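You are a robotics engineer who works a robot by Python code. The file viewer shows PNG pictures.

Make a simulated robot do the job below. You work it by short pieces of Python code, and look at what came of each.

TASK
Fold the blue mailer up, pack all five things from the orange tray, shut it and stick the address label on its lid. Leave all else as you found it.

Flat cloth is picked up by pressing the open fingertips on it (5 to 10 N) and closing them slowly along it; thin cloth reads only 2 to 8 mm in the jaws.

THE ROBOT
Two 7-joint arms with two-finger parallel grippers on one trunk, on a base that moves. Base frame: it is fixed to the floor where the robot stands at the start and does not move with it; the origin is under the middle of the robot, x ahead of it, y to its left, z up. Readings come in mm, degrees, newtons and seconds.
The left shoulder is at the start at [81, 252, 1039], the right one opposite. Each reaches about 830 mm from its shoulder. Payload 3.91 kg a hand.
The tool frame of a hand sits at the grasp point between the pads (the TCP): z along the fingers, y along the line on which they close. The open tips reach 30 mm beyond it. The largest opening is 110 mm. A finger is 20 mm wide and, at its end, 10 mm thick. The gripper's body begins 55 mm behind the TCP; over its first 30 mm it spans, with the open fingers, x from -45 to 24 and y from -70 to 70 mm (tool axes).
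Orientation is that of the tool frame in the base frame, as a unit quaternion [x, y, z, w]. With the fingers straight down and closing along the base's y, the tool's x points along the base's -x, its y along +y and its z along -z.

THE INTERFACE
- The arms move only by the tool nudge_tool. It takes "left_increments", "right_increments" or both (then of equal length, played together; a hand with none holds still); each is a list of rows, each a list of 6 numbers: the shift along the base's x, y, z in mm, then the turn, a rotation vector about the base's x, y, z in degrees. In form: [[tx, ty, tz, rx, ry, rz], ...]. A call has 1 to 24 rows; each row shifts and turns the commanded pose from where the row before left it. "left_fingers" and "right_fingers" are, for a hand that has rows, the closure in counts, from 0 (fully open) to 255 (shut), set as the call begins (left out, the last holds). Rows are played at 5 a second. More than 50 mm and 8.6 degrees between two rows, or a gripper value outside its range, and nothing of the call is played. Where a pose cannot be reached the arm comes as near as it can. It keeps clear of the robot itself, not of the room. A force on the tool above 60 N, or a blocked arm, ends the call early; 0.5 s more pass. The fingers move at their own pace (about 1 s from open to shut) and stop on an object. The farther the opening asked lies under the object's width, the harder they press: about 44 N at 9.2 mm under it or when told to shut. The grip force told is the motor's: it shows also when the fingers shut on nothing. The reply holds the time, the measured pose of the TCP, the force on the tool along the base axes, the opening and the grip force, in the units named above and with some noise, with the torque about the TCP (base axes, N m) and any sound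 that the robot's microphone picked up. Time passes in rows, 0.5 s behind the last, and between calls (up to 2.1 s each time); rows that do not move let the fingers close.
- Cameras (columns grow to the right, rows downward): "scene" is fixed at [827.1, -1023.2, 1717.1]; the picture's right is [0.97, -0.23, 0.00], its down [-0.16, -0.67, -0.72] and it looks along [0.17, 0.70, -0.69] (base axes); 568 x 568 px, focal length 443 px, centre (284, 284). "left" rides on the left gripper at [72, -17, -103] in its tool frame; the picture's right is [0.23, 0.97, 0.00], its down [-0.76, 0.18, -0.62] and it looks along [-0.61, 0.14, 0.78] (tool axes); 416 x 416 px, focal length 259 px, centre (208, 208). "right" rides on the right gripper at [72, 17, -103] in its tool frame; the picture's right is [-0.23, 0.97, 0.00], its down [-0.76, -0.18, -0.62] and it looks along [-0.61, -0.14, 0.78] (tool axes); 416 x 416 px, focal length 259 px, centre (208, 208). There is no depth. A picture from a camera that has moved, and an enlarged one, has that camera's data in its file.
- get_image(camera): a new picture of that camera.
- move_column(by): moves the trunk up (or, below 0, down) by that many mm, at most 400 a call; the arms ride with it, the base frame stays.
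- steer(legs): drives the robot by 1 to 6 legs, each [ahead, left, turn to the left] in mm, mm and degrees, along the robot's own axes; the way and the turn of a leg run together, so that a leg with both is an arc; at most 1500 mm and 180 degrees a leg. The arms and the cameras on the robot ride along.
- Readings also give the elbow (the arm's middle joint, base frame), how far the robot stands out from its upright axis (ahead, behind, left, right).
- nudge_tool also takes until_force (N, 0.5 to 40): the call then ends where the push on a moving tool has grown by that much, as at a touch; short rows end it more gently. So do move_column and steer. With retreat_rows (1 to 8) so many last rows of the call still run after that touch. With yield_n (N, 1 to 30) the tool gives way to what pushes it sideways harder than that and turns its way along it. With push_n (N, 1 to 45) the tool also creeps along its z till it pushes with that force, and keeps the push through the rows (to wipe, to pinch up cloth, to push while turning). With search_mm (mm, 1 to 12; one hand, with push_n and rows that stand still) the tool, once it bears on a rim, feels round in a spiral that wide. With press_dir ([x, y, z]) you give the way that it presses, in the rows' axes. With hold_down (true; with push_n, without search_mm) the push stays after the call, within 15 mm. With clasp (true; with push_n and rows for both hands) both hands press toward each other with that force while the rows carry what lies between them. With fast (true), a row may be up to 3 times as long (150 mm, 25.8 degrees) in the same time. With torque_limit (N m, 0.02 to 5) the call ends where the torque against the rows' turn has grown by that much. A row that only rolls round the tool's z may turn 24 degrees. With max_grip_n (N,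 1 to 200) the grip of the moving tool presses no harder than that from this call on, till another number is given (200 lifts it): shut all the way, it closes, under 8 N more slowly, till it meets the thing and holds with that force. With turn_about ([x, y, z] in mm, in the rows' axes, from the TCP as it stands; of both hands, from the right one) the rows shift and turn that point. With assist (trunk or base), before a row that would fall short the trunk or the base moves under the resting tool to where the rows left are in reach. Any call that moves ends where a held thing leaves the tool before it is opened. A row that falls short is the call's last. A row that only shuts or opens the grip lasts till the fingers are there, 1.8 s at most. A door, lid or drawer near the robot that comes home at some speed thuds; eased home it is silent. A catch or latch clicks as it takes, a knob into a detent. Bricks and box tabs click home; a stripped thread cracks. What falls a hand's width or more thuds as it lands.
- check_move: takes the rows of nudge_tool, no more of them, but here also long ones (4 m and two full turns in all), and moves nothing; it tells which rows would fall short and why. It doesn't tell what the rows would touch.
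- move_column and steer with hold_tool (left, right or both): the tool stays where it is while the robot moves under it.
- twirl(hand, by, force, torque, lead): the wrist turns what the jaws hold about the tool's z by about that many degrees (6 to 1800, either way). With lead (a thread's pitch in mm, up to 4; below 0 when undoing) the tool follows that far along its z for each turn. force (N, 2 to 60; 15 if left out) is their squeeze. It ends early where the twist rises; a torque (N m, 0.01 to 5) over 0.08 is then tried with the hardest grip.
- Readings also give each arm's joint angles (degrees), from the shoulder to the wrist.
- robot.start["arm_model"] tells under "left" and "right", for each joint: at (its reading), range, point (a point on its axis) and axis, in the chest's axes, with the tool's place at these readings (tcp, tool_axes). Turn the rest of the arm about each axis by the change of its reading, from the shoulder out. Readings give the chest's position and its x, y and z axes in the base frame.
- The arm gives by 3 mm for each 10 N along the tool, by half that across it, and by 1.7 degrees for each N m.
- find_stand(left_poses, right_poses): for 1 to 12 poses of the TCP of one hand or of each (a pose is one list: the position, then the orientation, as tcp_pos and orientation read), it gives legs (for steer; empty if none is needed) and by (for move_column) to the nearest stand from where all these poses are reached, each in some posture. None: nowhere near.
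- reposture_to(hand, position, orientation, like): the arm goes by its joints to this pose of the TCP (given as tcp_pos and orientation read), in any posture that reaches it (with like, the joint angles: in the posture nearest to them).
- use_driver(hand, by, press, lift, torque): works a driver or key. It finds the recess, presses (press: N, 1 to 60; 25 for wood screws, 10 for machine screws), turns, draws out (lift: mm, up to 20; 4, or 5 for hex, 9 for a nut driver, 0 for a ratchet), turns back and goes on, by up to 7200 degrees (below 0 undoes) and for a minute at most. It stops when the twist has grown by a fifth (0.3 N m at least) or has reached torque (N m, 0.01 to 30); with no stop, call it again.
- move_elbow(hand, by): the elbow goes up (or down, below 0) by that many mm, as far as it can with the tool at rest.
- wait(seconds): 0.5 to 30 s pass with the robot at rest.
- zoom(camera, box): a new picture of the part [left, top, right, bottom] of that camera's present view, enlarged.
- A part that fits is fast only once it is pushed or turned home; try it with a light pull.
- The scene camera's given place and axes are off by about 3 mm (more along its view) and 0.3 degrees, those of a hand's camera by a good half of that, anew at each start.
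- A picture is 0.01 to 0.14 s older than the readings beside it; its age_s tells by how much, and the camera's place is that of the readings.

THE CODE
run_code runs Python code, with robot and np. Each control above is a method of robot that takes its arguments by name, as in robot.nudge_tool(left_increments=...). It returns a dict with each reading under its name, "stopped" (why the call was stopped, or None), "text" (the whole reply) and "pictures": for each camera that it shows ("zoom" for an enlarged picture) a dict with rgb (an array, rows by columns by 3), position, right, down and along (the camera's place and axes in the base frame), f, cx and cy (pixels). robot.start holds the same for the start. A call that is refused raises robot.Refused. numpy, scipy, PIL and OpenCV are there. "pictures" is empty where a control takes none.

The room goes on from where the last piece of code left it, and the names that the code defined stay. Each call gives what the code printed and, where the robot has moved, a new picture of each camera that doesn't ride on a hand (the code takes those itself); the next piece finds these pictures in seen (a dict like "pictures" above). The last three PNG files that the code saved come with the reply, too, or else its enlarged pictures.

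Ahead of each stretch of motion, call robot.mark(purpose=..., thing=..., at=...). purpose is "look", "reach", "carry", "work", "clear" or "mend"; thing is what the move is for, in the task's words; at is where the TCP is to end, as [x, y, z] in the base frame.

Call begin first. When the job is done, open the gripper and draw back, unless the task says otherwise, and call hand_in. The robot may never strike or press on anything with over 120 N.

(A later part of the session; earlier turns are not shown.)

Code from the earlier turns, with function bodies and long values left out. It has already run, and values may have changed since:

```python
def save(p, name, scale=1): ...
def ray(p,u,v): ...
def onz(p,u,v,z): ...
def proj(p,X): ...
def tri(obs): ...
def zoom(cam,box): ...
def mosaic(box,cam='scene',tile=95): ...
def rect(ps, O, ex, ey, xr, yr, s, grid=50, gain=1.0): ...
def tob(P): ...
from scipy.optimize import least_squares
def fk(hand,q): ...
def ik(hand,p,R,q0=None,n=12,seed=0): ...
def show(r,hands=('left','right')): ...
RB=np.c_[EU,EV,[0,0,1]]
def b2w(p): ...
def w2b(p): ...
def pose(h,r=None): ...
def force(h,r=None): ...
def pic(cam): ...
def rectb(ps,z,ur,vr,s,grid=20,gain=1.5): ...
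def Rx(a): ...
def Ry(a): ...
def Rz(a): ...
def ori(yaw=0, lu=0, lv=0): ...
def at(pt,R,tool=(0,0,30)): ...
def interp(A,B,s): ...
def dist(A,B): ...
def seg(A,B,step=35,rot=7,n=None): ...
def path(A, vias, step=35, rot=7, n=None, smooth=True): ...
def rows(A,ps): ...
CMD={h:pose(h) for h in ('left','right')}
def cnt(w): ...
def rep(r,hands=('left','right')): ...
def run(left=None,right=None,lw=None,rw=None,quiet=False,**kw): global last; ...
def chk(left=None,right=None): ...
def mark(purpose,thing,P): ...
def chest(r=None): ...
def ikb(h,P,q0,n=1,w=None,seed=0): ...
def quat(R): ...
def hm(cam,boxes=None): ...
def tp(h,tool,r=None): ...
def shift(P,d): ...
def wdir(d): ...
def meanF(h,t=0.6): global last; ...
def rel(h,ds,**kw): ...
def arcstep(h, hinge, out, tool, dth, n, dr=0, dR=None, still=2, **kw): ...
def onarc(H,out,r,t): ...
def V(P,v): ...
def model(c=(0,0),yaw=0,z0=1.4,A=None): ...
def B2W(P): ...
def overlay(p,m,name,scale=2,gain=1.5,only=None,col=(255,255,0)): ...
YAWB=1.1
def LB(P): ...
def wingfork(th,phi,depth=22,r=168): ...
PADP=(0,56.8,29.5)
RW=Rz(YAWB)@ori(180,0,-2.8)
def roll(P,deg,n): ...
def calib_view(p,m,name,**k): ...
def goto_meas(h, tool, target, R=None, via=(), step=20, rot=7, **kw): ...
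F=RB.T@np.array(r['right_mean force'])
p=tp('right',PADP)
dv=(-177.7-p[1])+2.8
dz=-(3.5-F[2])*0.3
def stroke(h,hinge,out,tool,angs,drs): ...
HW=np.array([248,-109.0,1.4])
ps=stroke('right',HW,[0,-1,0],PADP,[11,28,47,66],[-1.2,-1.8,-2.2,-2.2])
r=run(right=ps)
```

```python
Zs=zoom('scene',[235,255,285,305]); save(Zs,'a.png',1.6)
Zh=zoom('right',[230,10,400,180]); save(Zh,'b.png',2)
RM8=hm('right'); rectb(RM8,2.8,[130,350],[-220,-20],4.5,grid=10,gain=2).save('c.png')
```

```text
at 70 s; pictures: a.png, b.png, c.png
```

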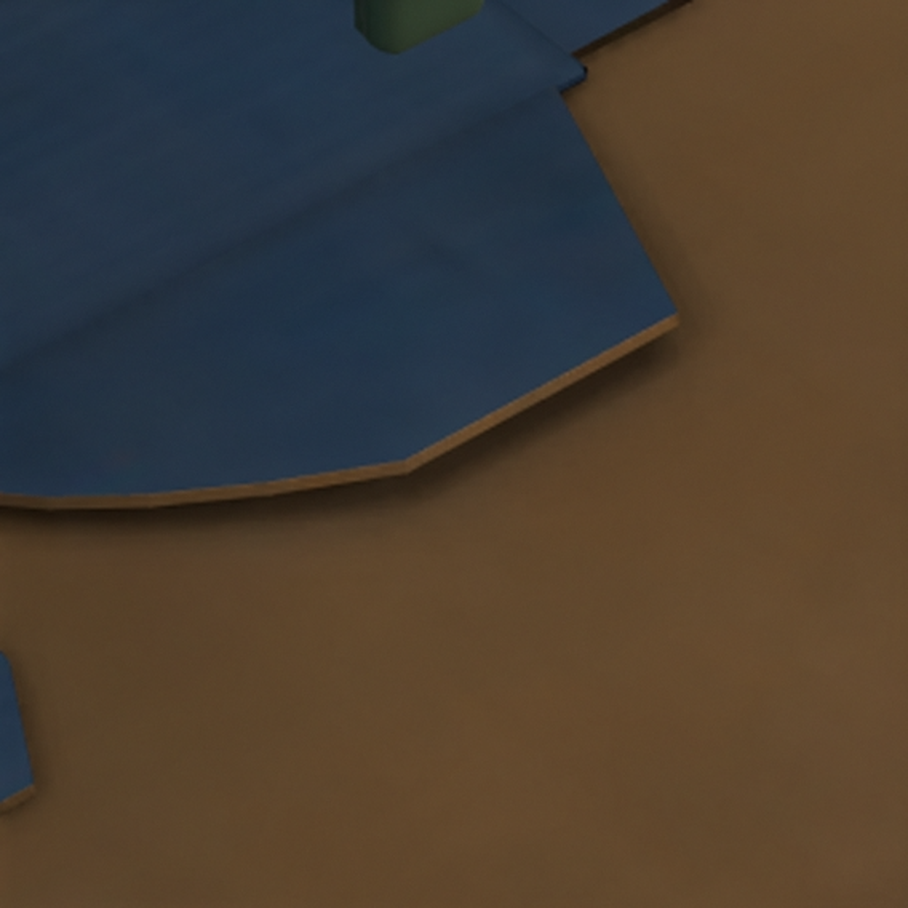

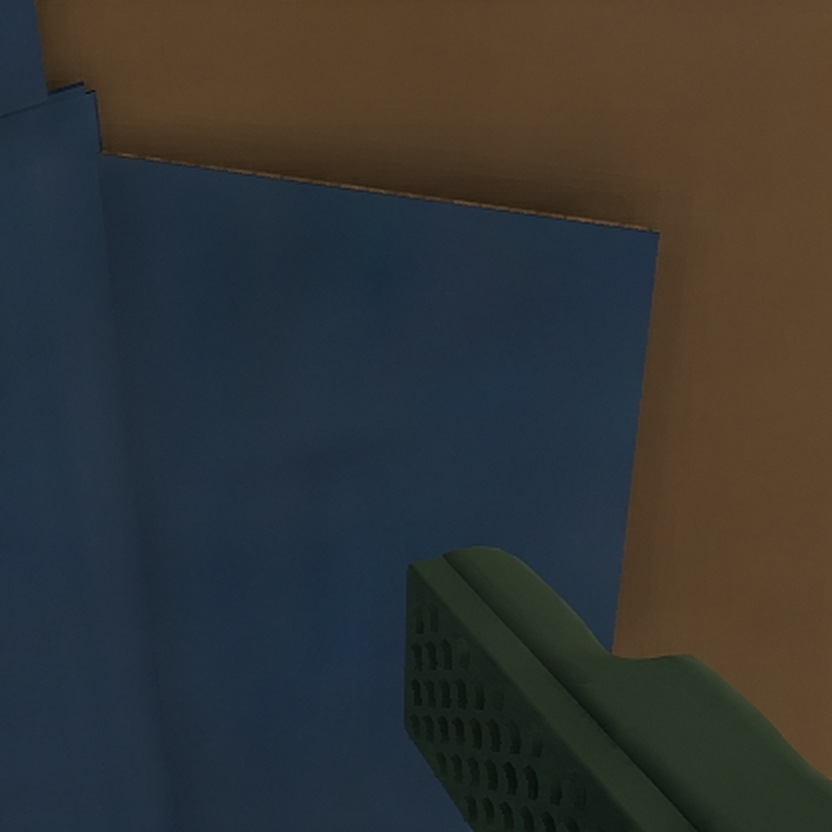

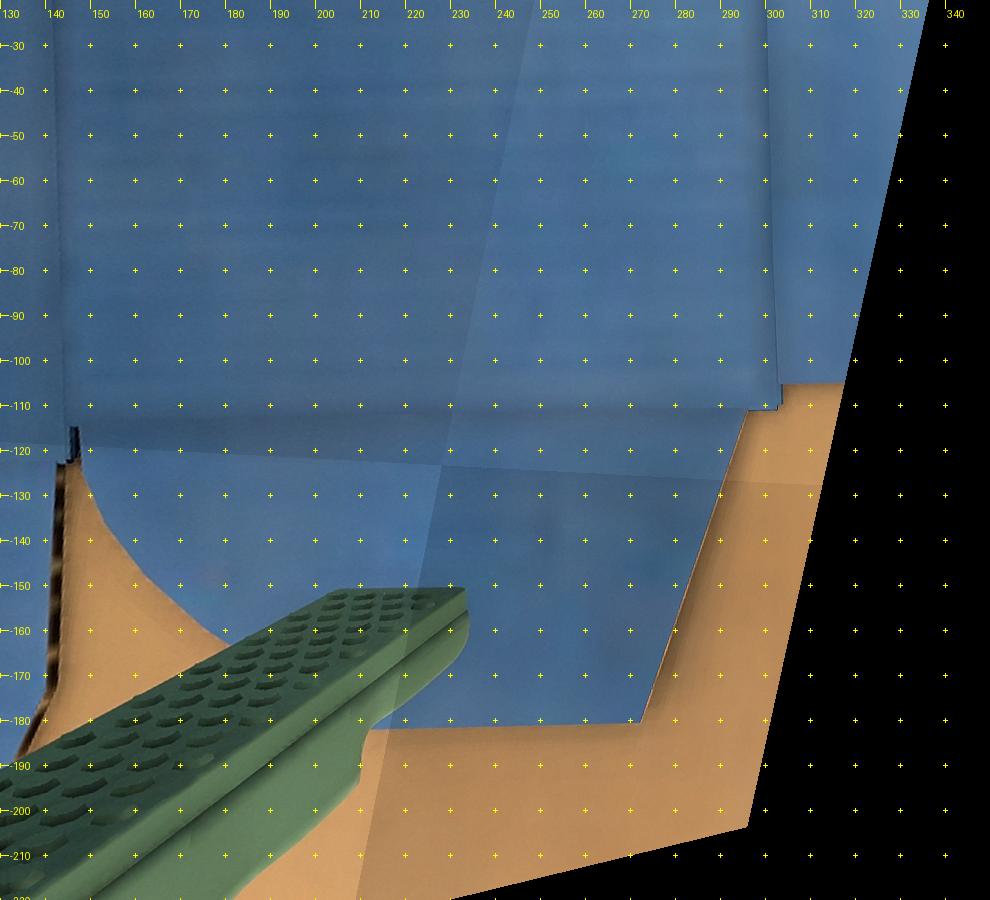

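```python
C30=(0,16.8,26.5)
def lean(l): return Rz(YAWB)@ori(180,0,-l)
HW=np.array([240,-109.5,1.4])
Pa=at([240,-181.5,6.8],lean(27),C30)
ap=path(CMD['right'],[at([241,-180,32],lean(20),C30),shift(Pa,[0,-2,4]),Pa],step=22,rot=7)
mark('reach','lid wing of the mailer',Pa)
r=run(right=ap,rw=30)
print(tp('right',C30).round(1))
save(pic('right'),'r.png',2); save(zoom('scene',[235,245,295,305]),'a.png',1.5)
```

```text
t=71.3 stopped=None
  right tip [ 241.1 -164.3   12.2] err [1.2 0.7 0.9] 0.4 F [-0.1 -0.2 -0.6] M [-0.03  0.03 -0.03] w 29.9 g 0.0 q [91, 30, -83, 61, -79, 66, 22]
  > right joints allow a turn about the tool's z of: [150.0, -190.0]
[ 241.5 -180.8    7.7]
at 71 s; pictures: scene, r.png, a.png
```

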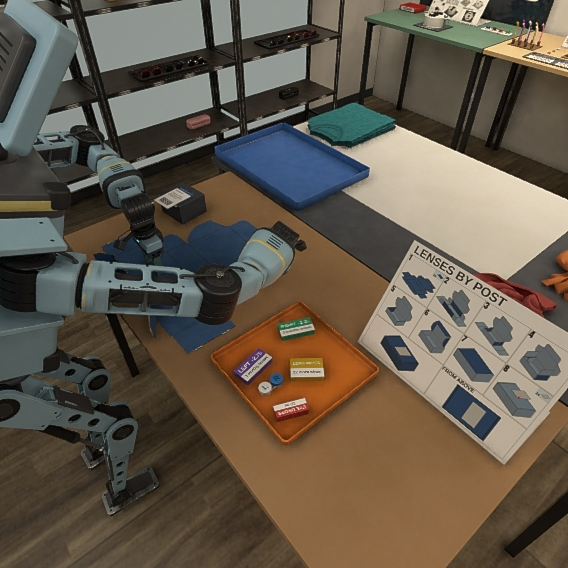

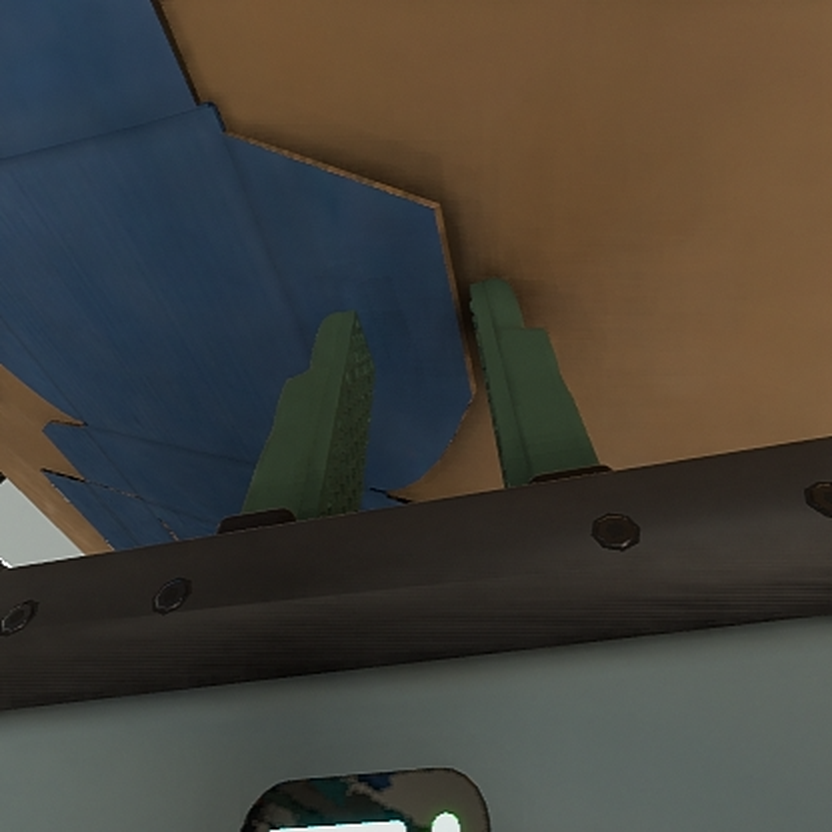

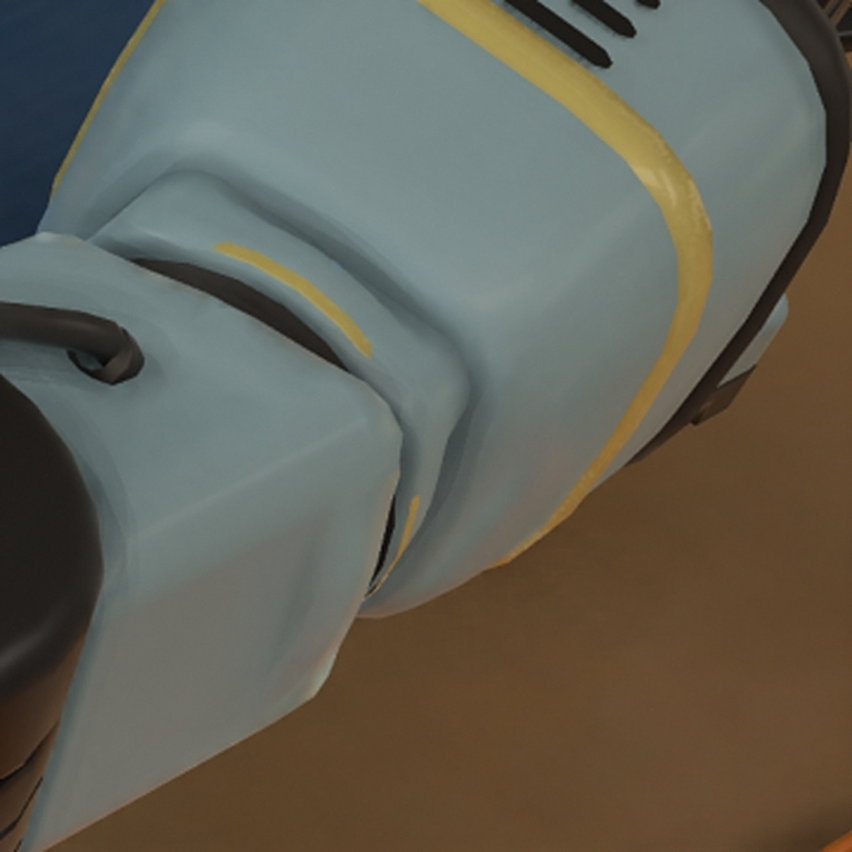

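```python
ps=[at([240,-178.5,5.3],lean(27),C30),at([240,-175.6,5.3],lean(28),C30)]
ps+=[at(onarc(HW,[0,-1,0],R_,t_),lean(l_),C30) for t_,R_,l_ in [(7,65.3,33),(12,64.5,39),(17,63,45),(22,59,50),(27,54,52),(30,48,52)]]
mark('work','lid wing of the mailer',ps[-1])
r=run(right=ps)
print(tp('right',C30).round(1))
Rc=pic('right'); overlay(Rc,model((-9,-2),1.1,A=dict(F=86,wR=33)),'r.png')
```

```text
t=73.2 stopped=None
  right tip [ 241.1 -140.    37.8] err [ 1.4 -2.1  1.1] 0.4 F [ 1.4 -3.8 -0.7] M [-0.09 -0.06  0.06] w 30.4 g 1.3 q [82, 30, -69, 53, -60, 68, 3]
  > right joints allow a turn about the tool's z of: [180.0, -180.0]
[ 241.4 -153.    26.6]
at 73 s; pictures: scene, r.png
```

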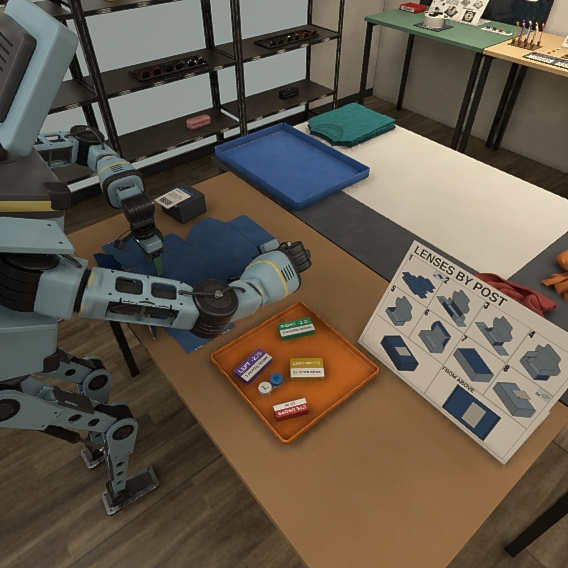

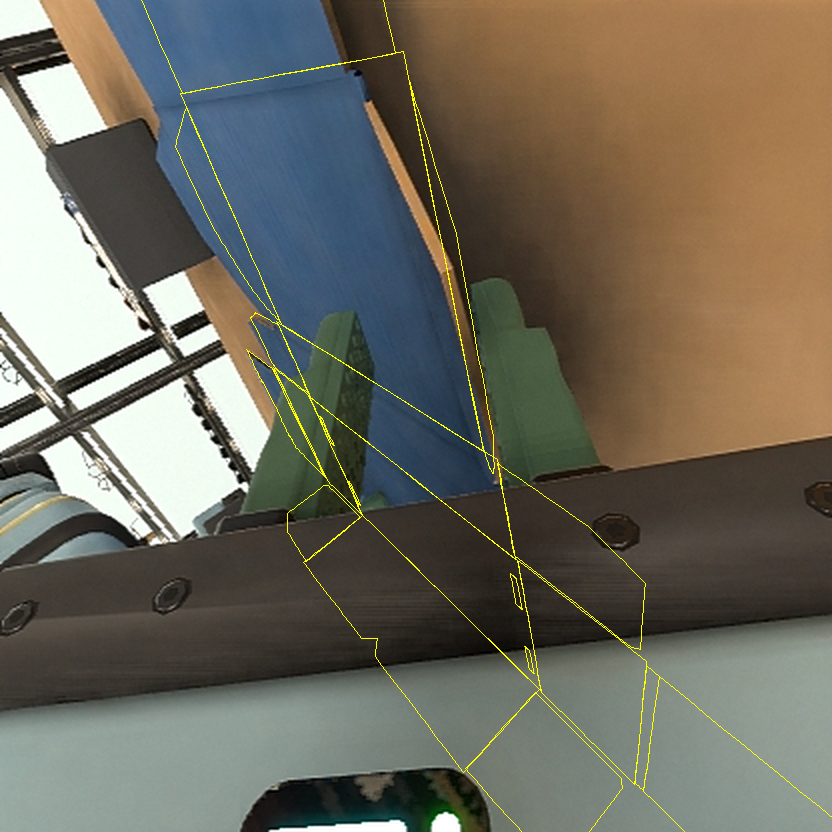

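```python
def fit(obs,x0,free,prior=None,verbose=True):
    # obs: (picture, part, vertex, (u,v)); x0 dict with cu,cv,yaw and angles
    def mk(x):
        d=dict(x0); d.update(dict(zip(free,x)))
        return d,model((d['cu'],d['cv']),d['yaw'],d.get('z0',1.4),A={k:v for k,v in d.items() if k not in('cu','cv','yaw','z0')})
    def f(x):
        d,m=mk(x); res=[]
        for p,nm,i,uv in obs:
            X=B2W(m[nm][0][i]); o,dr=ray(p,*uv); e=(X-o)-dr*((X-o)@dr); res+=list(e*(0.5 if np.linalg.norm(X-o)>800 else 1))
        for k,(mu,s) in (prior or {}).items(): res.append((d[k]-mu)/s)
        return np.array(res)
    r=least_squares(f,[x0.get(k,0) for k in free]); d,m=mk(r.x)
    if verbose: print({k:round(float(d[k]),1) for k in free}, 'res',np.linalg.norm(r.fun[:3*len(obs)].reshape(-1,3),axis=1).round(1))
    return d,m
obs=[(Rc,'wR',6,(366/2,99/2)),(Rc,'wR',5,(447/2,268/2)),(Rc,'L',2,(160/2,106/2)),(Rc,'L',1,(360/2,73/2))]
d,m=fit(obs,dict(cu=-9,cv=-2,yaw=1.1,F=86,wR=25,B=3,L=0),['cu','cv','yaw','wR','B','L'],prior=dict(cu=(-9,2),cv=(-2,2),L=(2,3)))
overlay(Rc,m,'r.png'); overlay(zoom('scene',[120,200,300,380]),m,'a.png',1.6); overlay(pic('left'),m,'l.png')
```

```text
{'cu': -10.4, 'cv': -2.0, 'yaw': 1.3, 'wR': 27.0, 'B': 1.7, 'L': 2.9} res [1.1 0.8 1.1 0.2]
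at 73 s; pictures: r.png, a.png, l.png
```

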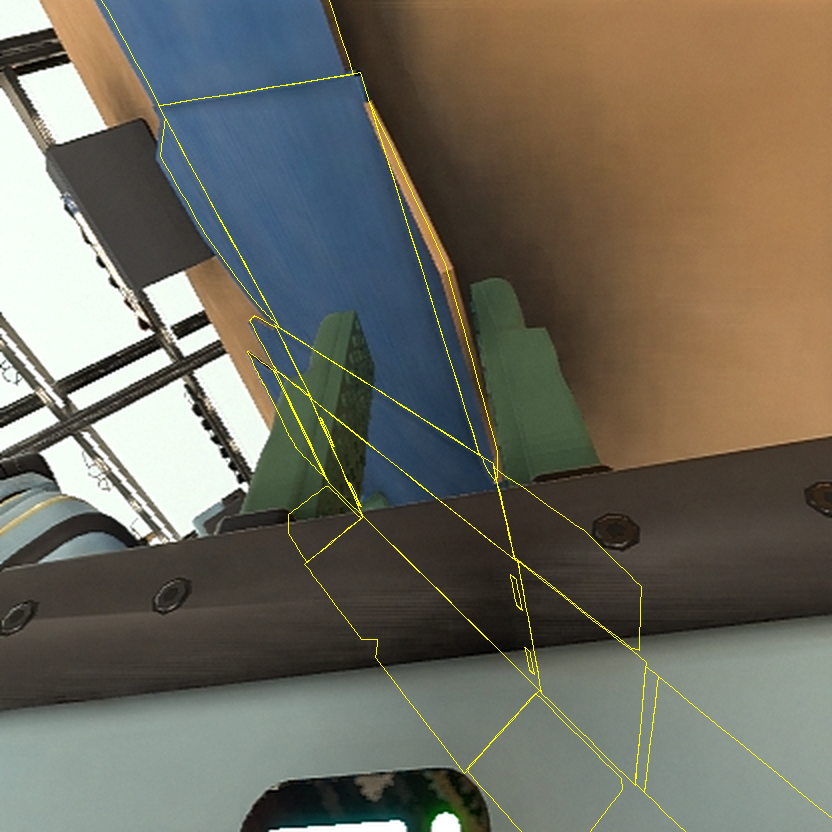

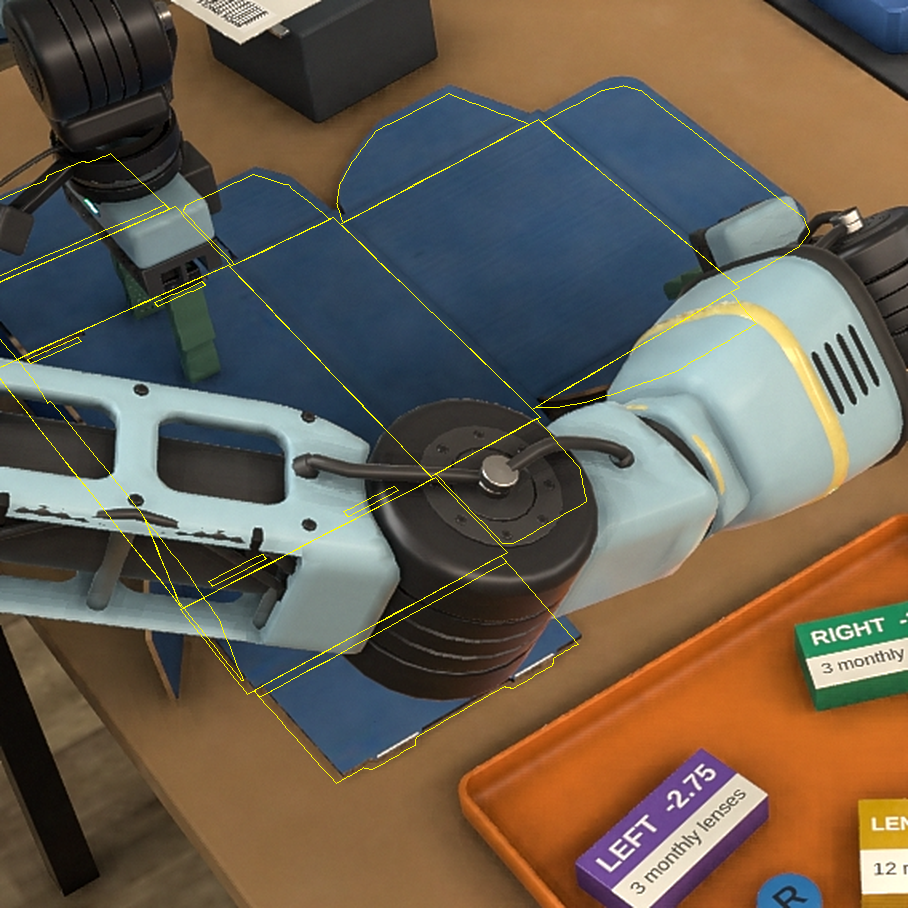

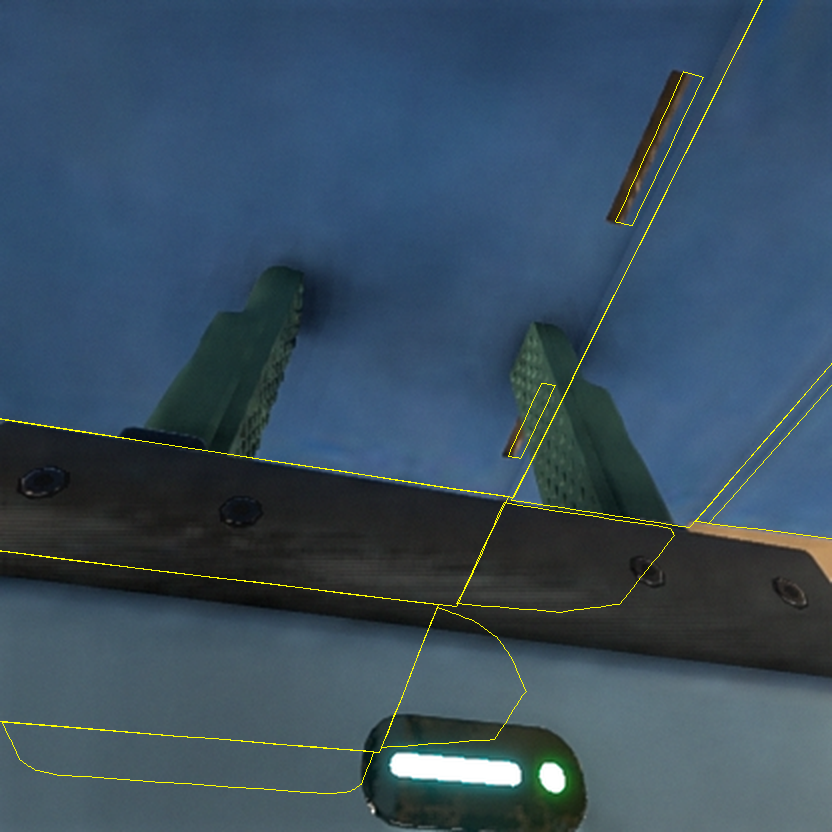

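```python
YAWB=1.3; CB=np.array([-10,-2.,0])
def wf(th,phi): return wingfork(th,phi,depth=25,r=170)
up=[wf(4,35)]+[wf(t_,np.interp(t_,[4,30,80],[35,26,14])) for t_ in (7,13,20,27,34,42,50,58,66,73,80)]
ps=seg(CMD['right'],up[0],n=2)+up[1:]
print(max(dist(a,b)[1] for a,b in zip([CMD['right']]+ps[:-1],ps)))
chk(right=ps)
mark('work','back wall of the mailer',ps[-1])
r=run(right=ps,rw=6)
print(force('left'))
Rd=pic('right'); Sd=zoom('scene',[90,130,310,350])
m=model((-10,-2),1.3,A=dict(F=86,eFL=-30,eFR=-30,B=76,L=7,wR=14))
overlay(Rd,m,'r.png'); overlay(Sd,m,'a.png',1.6)
```

```text
8.226810373343818
every row is in reach
t=76.1 stopped=None
  right tip [  94.  -154.6  172. ] err [ 1.4 -0.6  1.3] 0.7 F [ 1.4 -2.5  0.1] M [ 0.04  0.07 -0.05] w 6.4 g 2.6 q [38, 52, -29, 108, -43, 46, -74]
  > right joints allow a turn about the tool's z of: [320.0, -110.0]
[ 4.32724253  3.75166258 31.9       ]
at 76 s; pictures: scene, r.png, a.png
```

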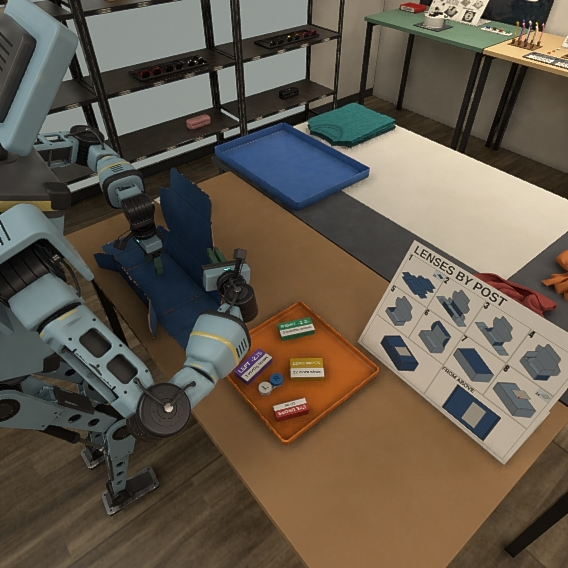

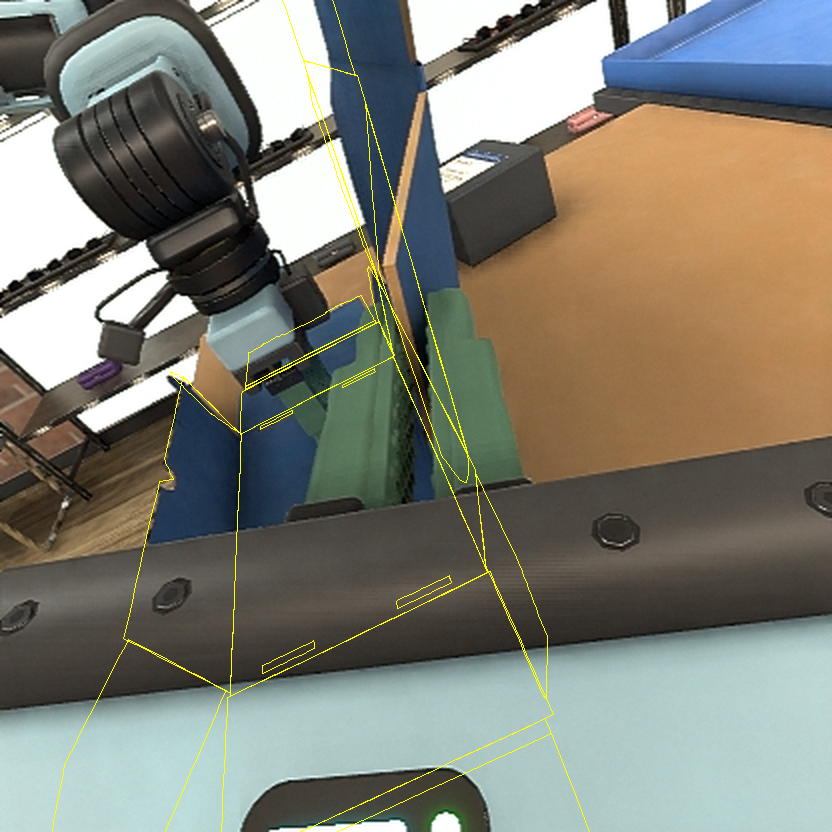

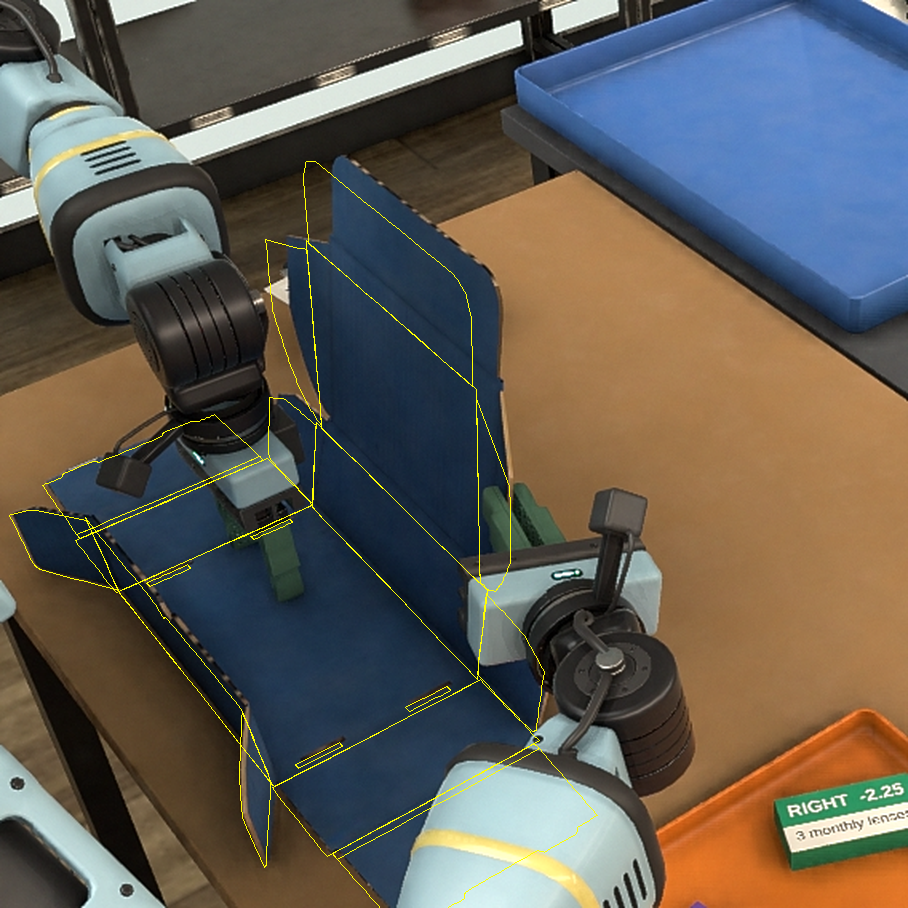

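```python
obs=[(Rd,'wR',6,(420/2,94/2)),(Rd,'wR',5,(390/2,264/2)),(Rd,'L',2,(330/2,60/2)),(Rd,'L',1,(420/2,66/2)),(Sd,'L',1,(500/1.6,381/1.6)),(Sd,'wL',5,(289/1.6,236/1.6))]
d,m=fit(obs,dict(cu=-10,cv=-2,yaw=1.3,F=86,wR=25,B=72,L=3),['cu','cv','yaw','wR','B','L'],prior=dict(cu=(-10,1),cv=(-2,1),yaw=(1.3,0.5),L=(4,3)))
dn=[wf(t_,np.interp(t_,[45,80],[20,14])) for t_ in (73,65,58,51,45)]
HL2=at([-15,250,4],Rz(1.3)@ori(-90))
pl=path(CMD['left'],[shift(CMD['left'],[0,10,28]),shift(HL2,[0,-20,28]),shift(HL2,[0,0,8])],step=30,rot=8.4)
chk(left=pl); print(len(pl))
mark('work','back wall of the mailer',dn[-1])
r=run(right=dn)
mark('reach','left side panel of the mailer (hold it down)',HL2)
r=run(left=pl,lw=84)
r=run(left=[CMD['left']]*7,push_n=28,hold_down=True)
Se=zoom('scene',[80,130,320,370]); overlay(Se,model((-10,-2),1.3,A=dict(F=86,eFL=-30,eFR=-30,B=43,L=2,wR=22)),'a.png',1.6)
```

```text
{'cu': -10.7, 'cv': -2.3, 'yaw': 1.3, 'wR': 25.4, 'B': 68.7, 'L': 11.2} res [0.7 0.9 2.6 1.2 1.4 1.3]
every row is in reach
13
t=77.6 stopped=None
  right tip [ 184.2 -150.   133.7] err [1.5 0.5 1.8] 0.3 F [ 0.7 -0.4 -0.5] M [-0.02 -0.05  0.  ] w 6.1 g 0.4 q [61, 47, -48, 88, -49, 50, -36]
  > right joints allow a turn about the tool's z of: [270.0, -140.0]
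t=80.6 stopped=None
  left tip [-16.3 248.4   3.7] err [-1.3 -1.8 -8.3] 0.4 F [-0.1 -4.9 15.3] M [-0.19  0.07  0.17] w 84.3 g 0.1 q [107, 57, -117, 128, 67, -68, -12]
  > left joints allow a turn about the tool's z of: [170.0, -190.0]
t=82.2 stopped=None
  left tip [-16.3 248.5   3.5] err [-1.3 -1.6 -8.5] 0.4 F [-1.4 -3.  31.4] M [-0.15  0.29  0.11] w 84.3 g 0.1 q [107, 57, -117, 128, 67, -68, -12]
  > left_mean force: [0.87, -3.87, 26.18]
  > right_mean force: [0.72, -0.06, -0.46]
  > left joints allow a turn about the tool's z of: [170.0, -190.0]
at 82 s; pictures: scene, a.png
```

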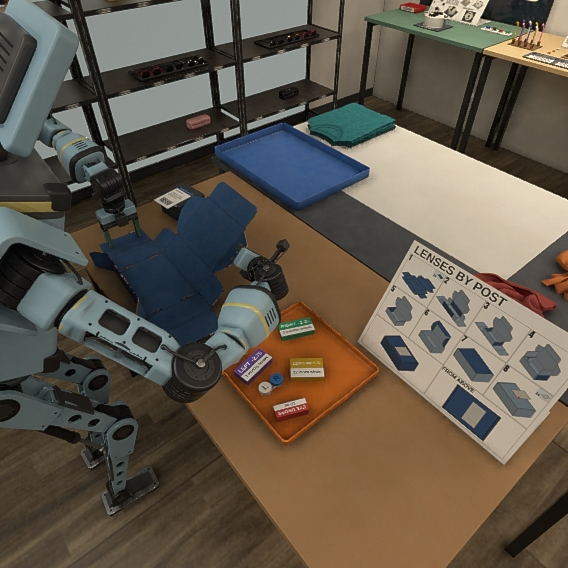

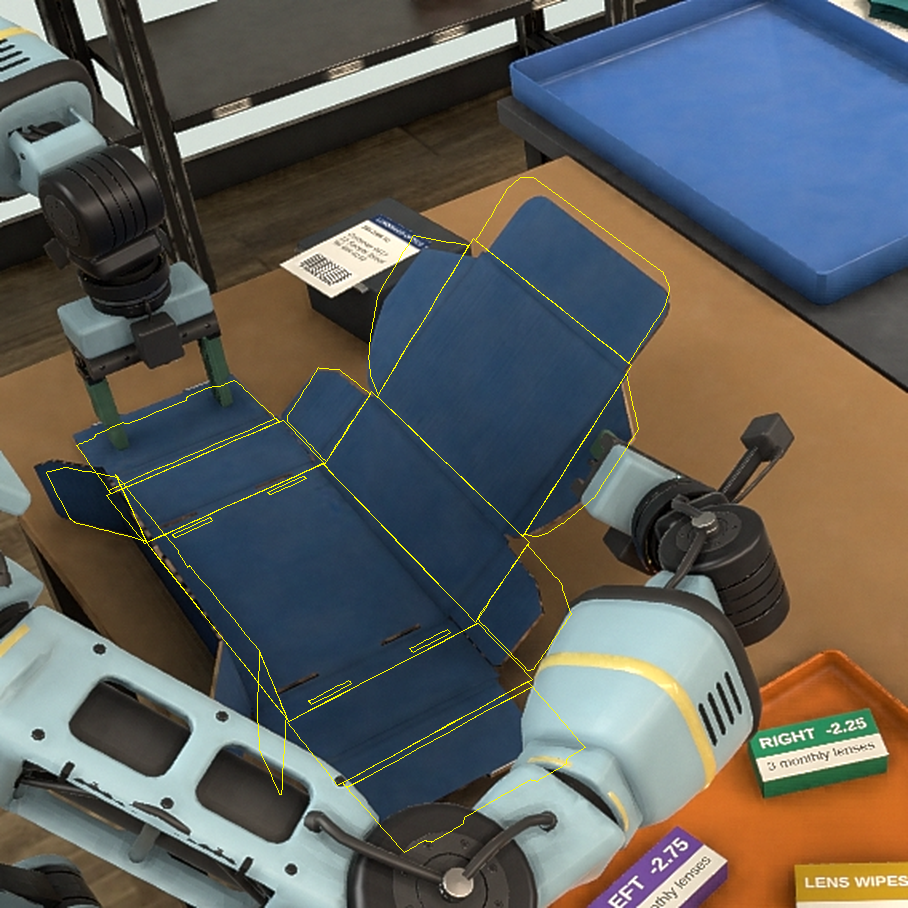

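```python
_zoom0=zoom
def zoom(cam,box):
    p=dict(robot.zoom(camera=cam,box=[int(b) for b in box])['pictures']['zoom'])
    if cam=='scene': p['cx']+=0.5*p['f']/443; p['cy']-=1.1*p['f']/443
    return p
Sf=zoom('scene',[125,245,245,365]); save(Sf,'a.png',1.6)
Rf=pic('right'); save(Rf,'r.png',2)
Lf=pic('left'); save(Lf,'l.png',2)
```

```text
at 82 s; pictures: a.png, r.png, l.png
```

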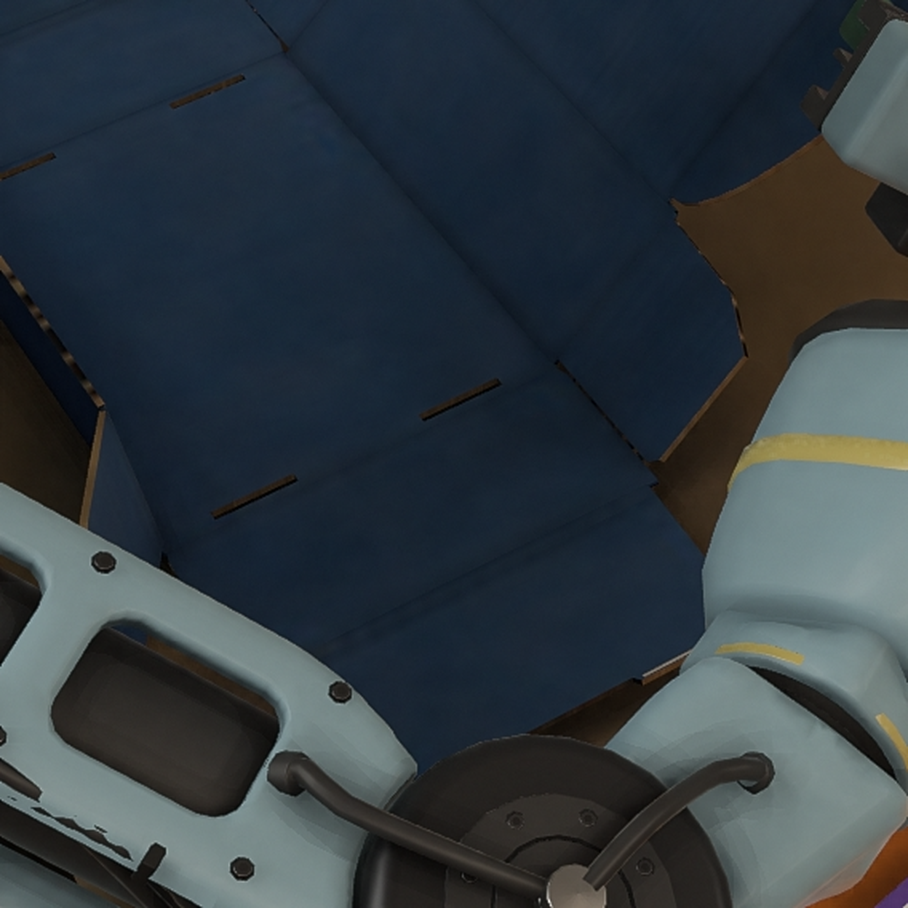

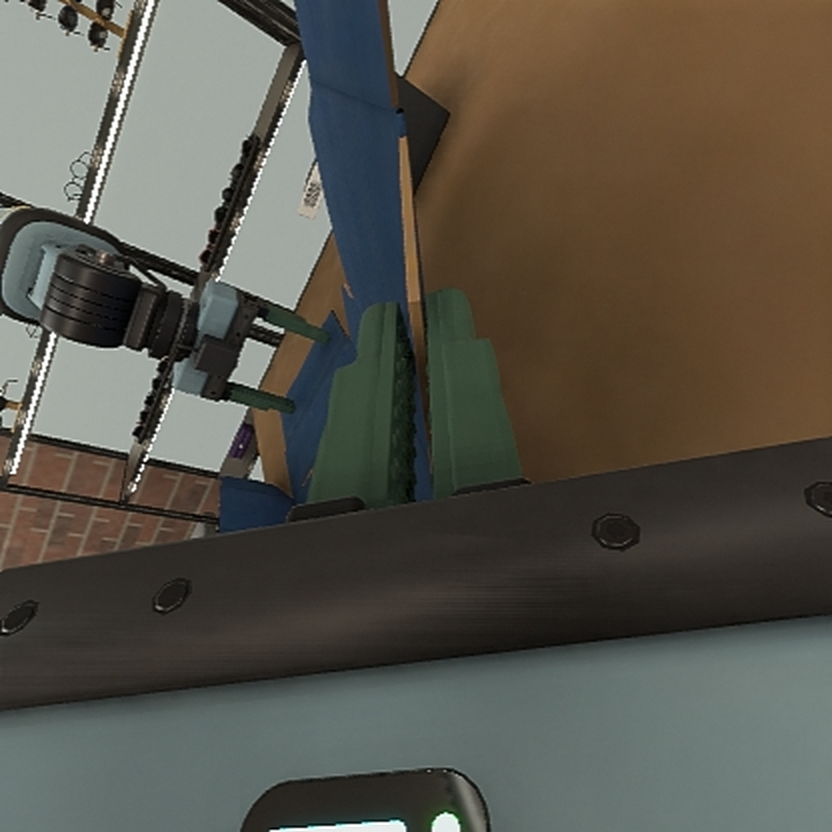

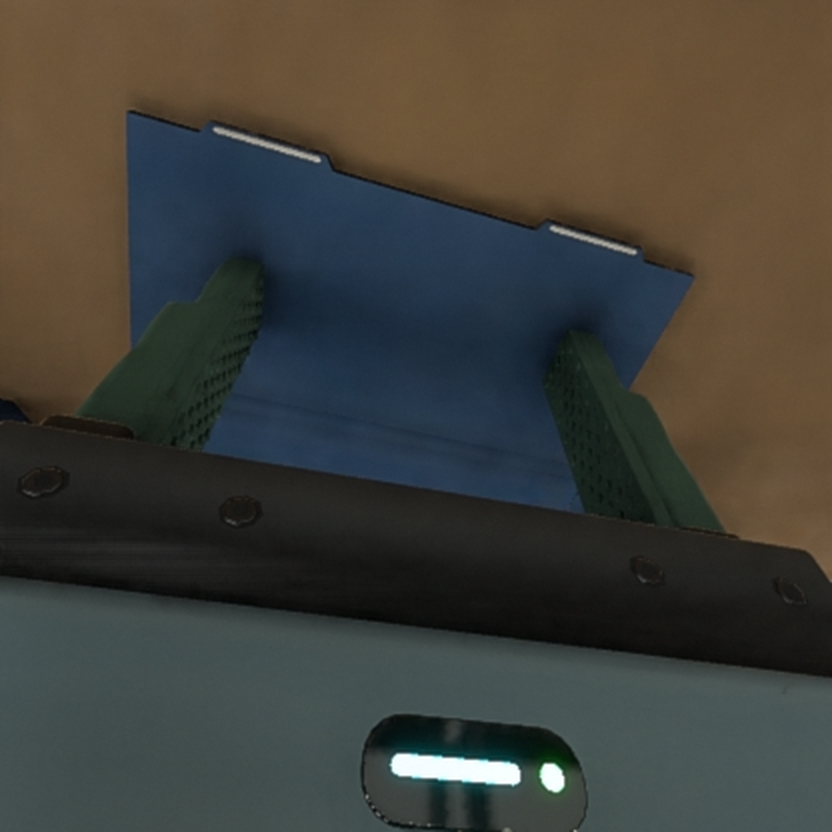

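```python
_model0=model
def model2(d):
    A={k:v for k,v in d.items() if k not in('cu','cv','yaw','z0','roll','pitch')}
    m=_model0((0,0),0,0,A); R=Rz(d['yaw'])@Rx(d.get('roll',0))@Ry(d.get('pitch',0)); t=np.array([d['cu'],d['cv'],d.get('z0',1.4)])
    return {k:(P@R.T+t,(R@fr[0]+t,R@fr[1],R@fr[2],R@fr[3])) for k,(P,fr) in m.items()}
def fit(obs,x0,free,prior=None,verbose=True):
    def mk(x):
        d=dict(x0); d.update(dict(zip(free,[float(a) for a in x]))); return d,model2(d)
    def f(x):
        d,m=mk(x); res=[]
        for p,nm,i,uv in obs:
            X=B2W(m[nm][0][i].reshape(-1,3).mean(0)); o,dr=ray(p,*uv); e=(X-o)-dr*((X-o)@dr); res+=list(e*(0.6 if np.linalg.norm(X-o)>800 else 1))
        for k,(mu,s) in (prior or {}).items(): res.append((d[k]-mu)/s)
        return np.array(res)
    r=least_squares(f,[x0.get(k,0) for k in free]); d,m=mk(r.x)
    if verbose: print({k:round(float(d[k]),1) for k in free}, 'res',np.linalg.norm(r.fun[:3*len(obs)].reshape(-1,3),axis=1).round(1))
    return d,m
s=1.6
def O(p,nm,i,u,v,s): return (p,nm,i,(u/s,v/s))
obs=[O(Sf,'slot11',[0,3],172,106,s),O(Sf,'slot11',[1,2],244,77,s),O(Sf,'slot1-1',[0,3],422,418,s),O(Sf,'slot1-1',[1,2],500,382,s),O(Sf,'slot-1-1',[0,3],297,479,s),O(Sf,'slot-1-1',[1,2],213,516,s),
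 O(Sf,'floor',1,558,362,s),O(Sf,'floor',2,287,51,s),O(Sf,'F',5,104,409,s),O(Sf,'B',1,676,210,s),O(Sf,'sR',2,656,484,s),O(Sf,'eBR',3,745,355,s),
 O(Rf,'wR',6,404,138,2),O(Rf,'L',2,310,84,2),O(Rf,'L',1,402,112,2),O(Rf,'wR',5,416,302,2),
 O(Lf,'iL',1,693,278,2),O(Lf,'iL',10,128,112,2)]
d,m=fit(obs,dict(cu=-10,cv=-2,yaw=1.3,F=86,wR=22,B=40,L=3,z0=5,roll=-2,pitch=0,sL=0,sR=0,iL=0,eFL=-30,eFR=-30),['cu','cv','yaw','wR','B','L','z0','roll','pitch','sL','sR','F'],prior=dict(L=(4,5),sR=(0,2),F=(86,3)))
overlay(Sf,m,'a.png',1.6); overlay(Rf,m,'r.png'); print(m['iL'][0][[0,1,10,11]].round(1), m['floor'][0].round(1), m['iR'][0][[1,10]].round(1))
```

```text
{'cu': -27.0, 'cv': 3.7, 'yaw': -1.5, 'wR': 14.1, 'B': 39.8, 'L': -2.4, 'z0': 7.8, 'roll': -2.1, 'pitch': 0.5, 'sL': 1.9, 'sR': 0.3, 'F': 86.7} res [0.9 0.8 1.  0.9 0.8 1.1 2.5 1.3 1.  0.7 0.7 0.5 0.8 4.1 1.  0.6 1.2 1.3]
[[ 55.3 207.6   2.5]
 [ 54.2 282.1   2.3]
 [-93.7 286.    3.5]
 [-98.7 211.6   3.8]] [[-109.6 -118.1   13. ]
 [  49.3 -122.2   11.6]
 [  55.6  125.6    2.7]
 [-103.3  129.7    4. ]] [[-108.1 -274.5   19.4]
 [  39.8 -278.4   18.1]]
at 82 s; pictures: a.png, r.png
```

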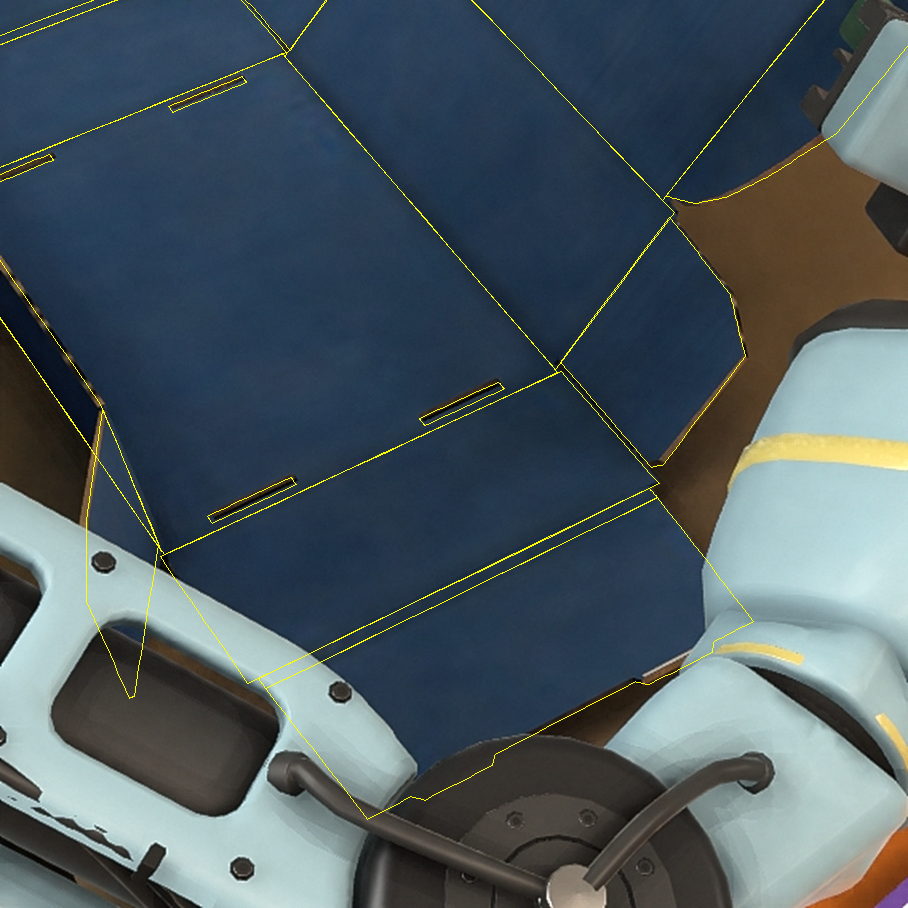

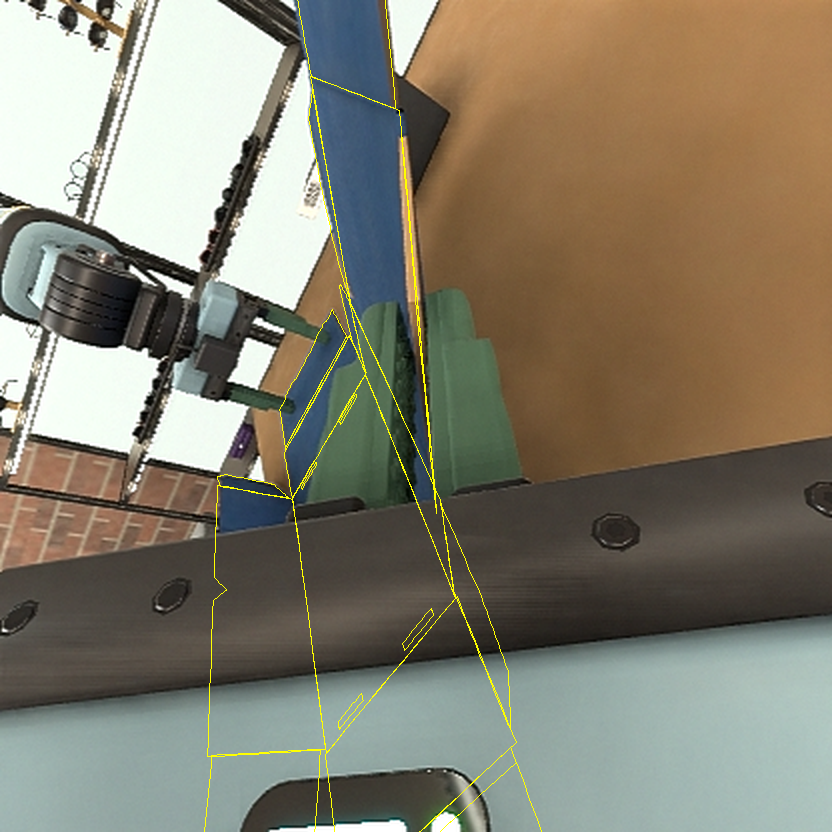

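```python
fr=m['wR'][1]; t=tp('right',(0,0,30))-fr[0]; print('fork in wing frame',[round(t@fr[i],1) for i in (1,2,3)])
YAWB=-1.5; CB=np.array([-27,3.7,0])
def wf2(th,phi,r=181,x=43,off=0):
    # tip centre at x along the lid's plane beyond the wing hinge, off to the inner side; hand slanted by phi
    tip=np.array([r,-113-x,off]); R=ori(180,0,-(90-phi)); Rb=Ry(-th)
    return LB(at(np.array([79.5,0,1.4])+Rb@tip,Rb@R))
TH_=[50,58,66,74,82,90,98,106,114,121,128,134,139,143]
up=[wf2(t_,np.interp(t_,[45,100,143],[18,2,-10]),off=np.interp(t_,[45,100],[12,12])) for t_ in TH_]
print([np.round(dist(a,b),1).tolist() for a,b in zip([CMD['right']]+up[:-1],up)])
chk(right=up)
def corners(P):
    c=np.array([[x,y,z] for x in(-45,24) for y in(-70,70) for z in(-55,-85)]+[[x,y,z] for x in(57,90) for y in(-33,33) for z in(-88,-120)])
    return P[0]+c@P[1].T
print(corners(up[-1]).min(0).round(),(up[-1][0]-190*up[-1][1][:,2]).round())
```

```text
fork in wing frame [np.float64(43.1), np.float64(104.3), np.float64(1.5)]
[[32.1, 5.5], [24.2, 8.3], [24.2, 8.3], [24.2, 8.3], [24.2, 8.3], [24.1, 8.3], [24.1, 8.3], [24.1, 8.3], [24.1, 8.3], [21.1, 7.3], [21.1, 7.3], [18.1, 6.2], [15.1, 5.2], [12.1, 4.2]]
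every row is in reach
[-186. -302.   30.] [ -86. -368.  131.]
at 82 s; pictures: scene
```

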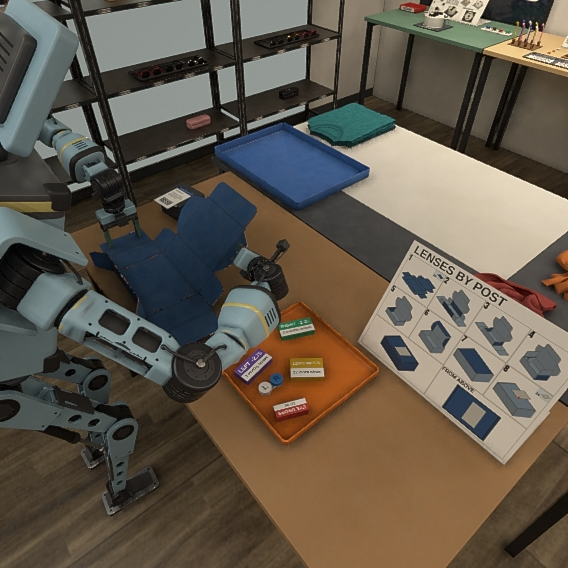

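```python
mark('work','back wall of the mailer',up[-1])
r=run(right=up+[up[-1]]*2,rw=13)
Rg=pic('right'); Sg=zoom('scene',[70,190,250,370])
dg=dict(d,z0=1.4,roll=0,pitch=0,sL=0,sR=0,B=133,L=11,wR=15)
overlay(Rg,model2(dg),'r.png'); overlay(Sg,model2(dg),'a.png',1.6); overlay(pic('left'),model2(dg),'l.png')
```

```text
t=85.7 stopped=None
  right tip [-102.1 -148.9  101. ] err [1.3 1.4 0.3] 0.2 F [ 0.5 -1.6  0.6] M [-0.01  0.02 -0.02] w 13.6 g 0.0 q [3, 51, -10, 123, -56, 63, -142]
  > left_mean force: [0.28, -2.81, 26.89]
  > right_mean force: [1.0, -0.34, 0.77]
  > right joints allow a turn about the tool's z of: [350.0, -40.0]
at 86 s; pictures: scene, r.png, a.png, l.png
```

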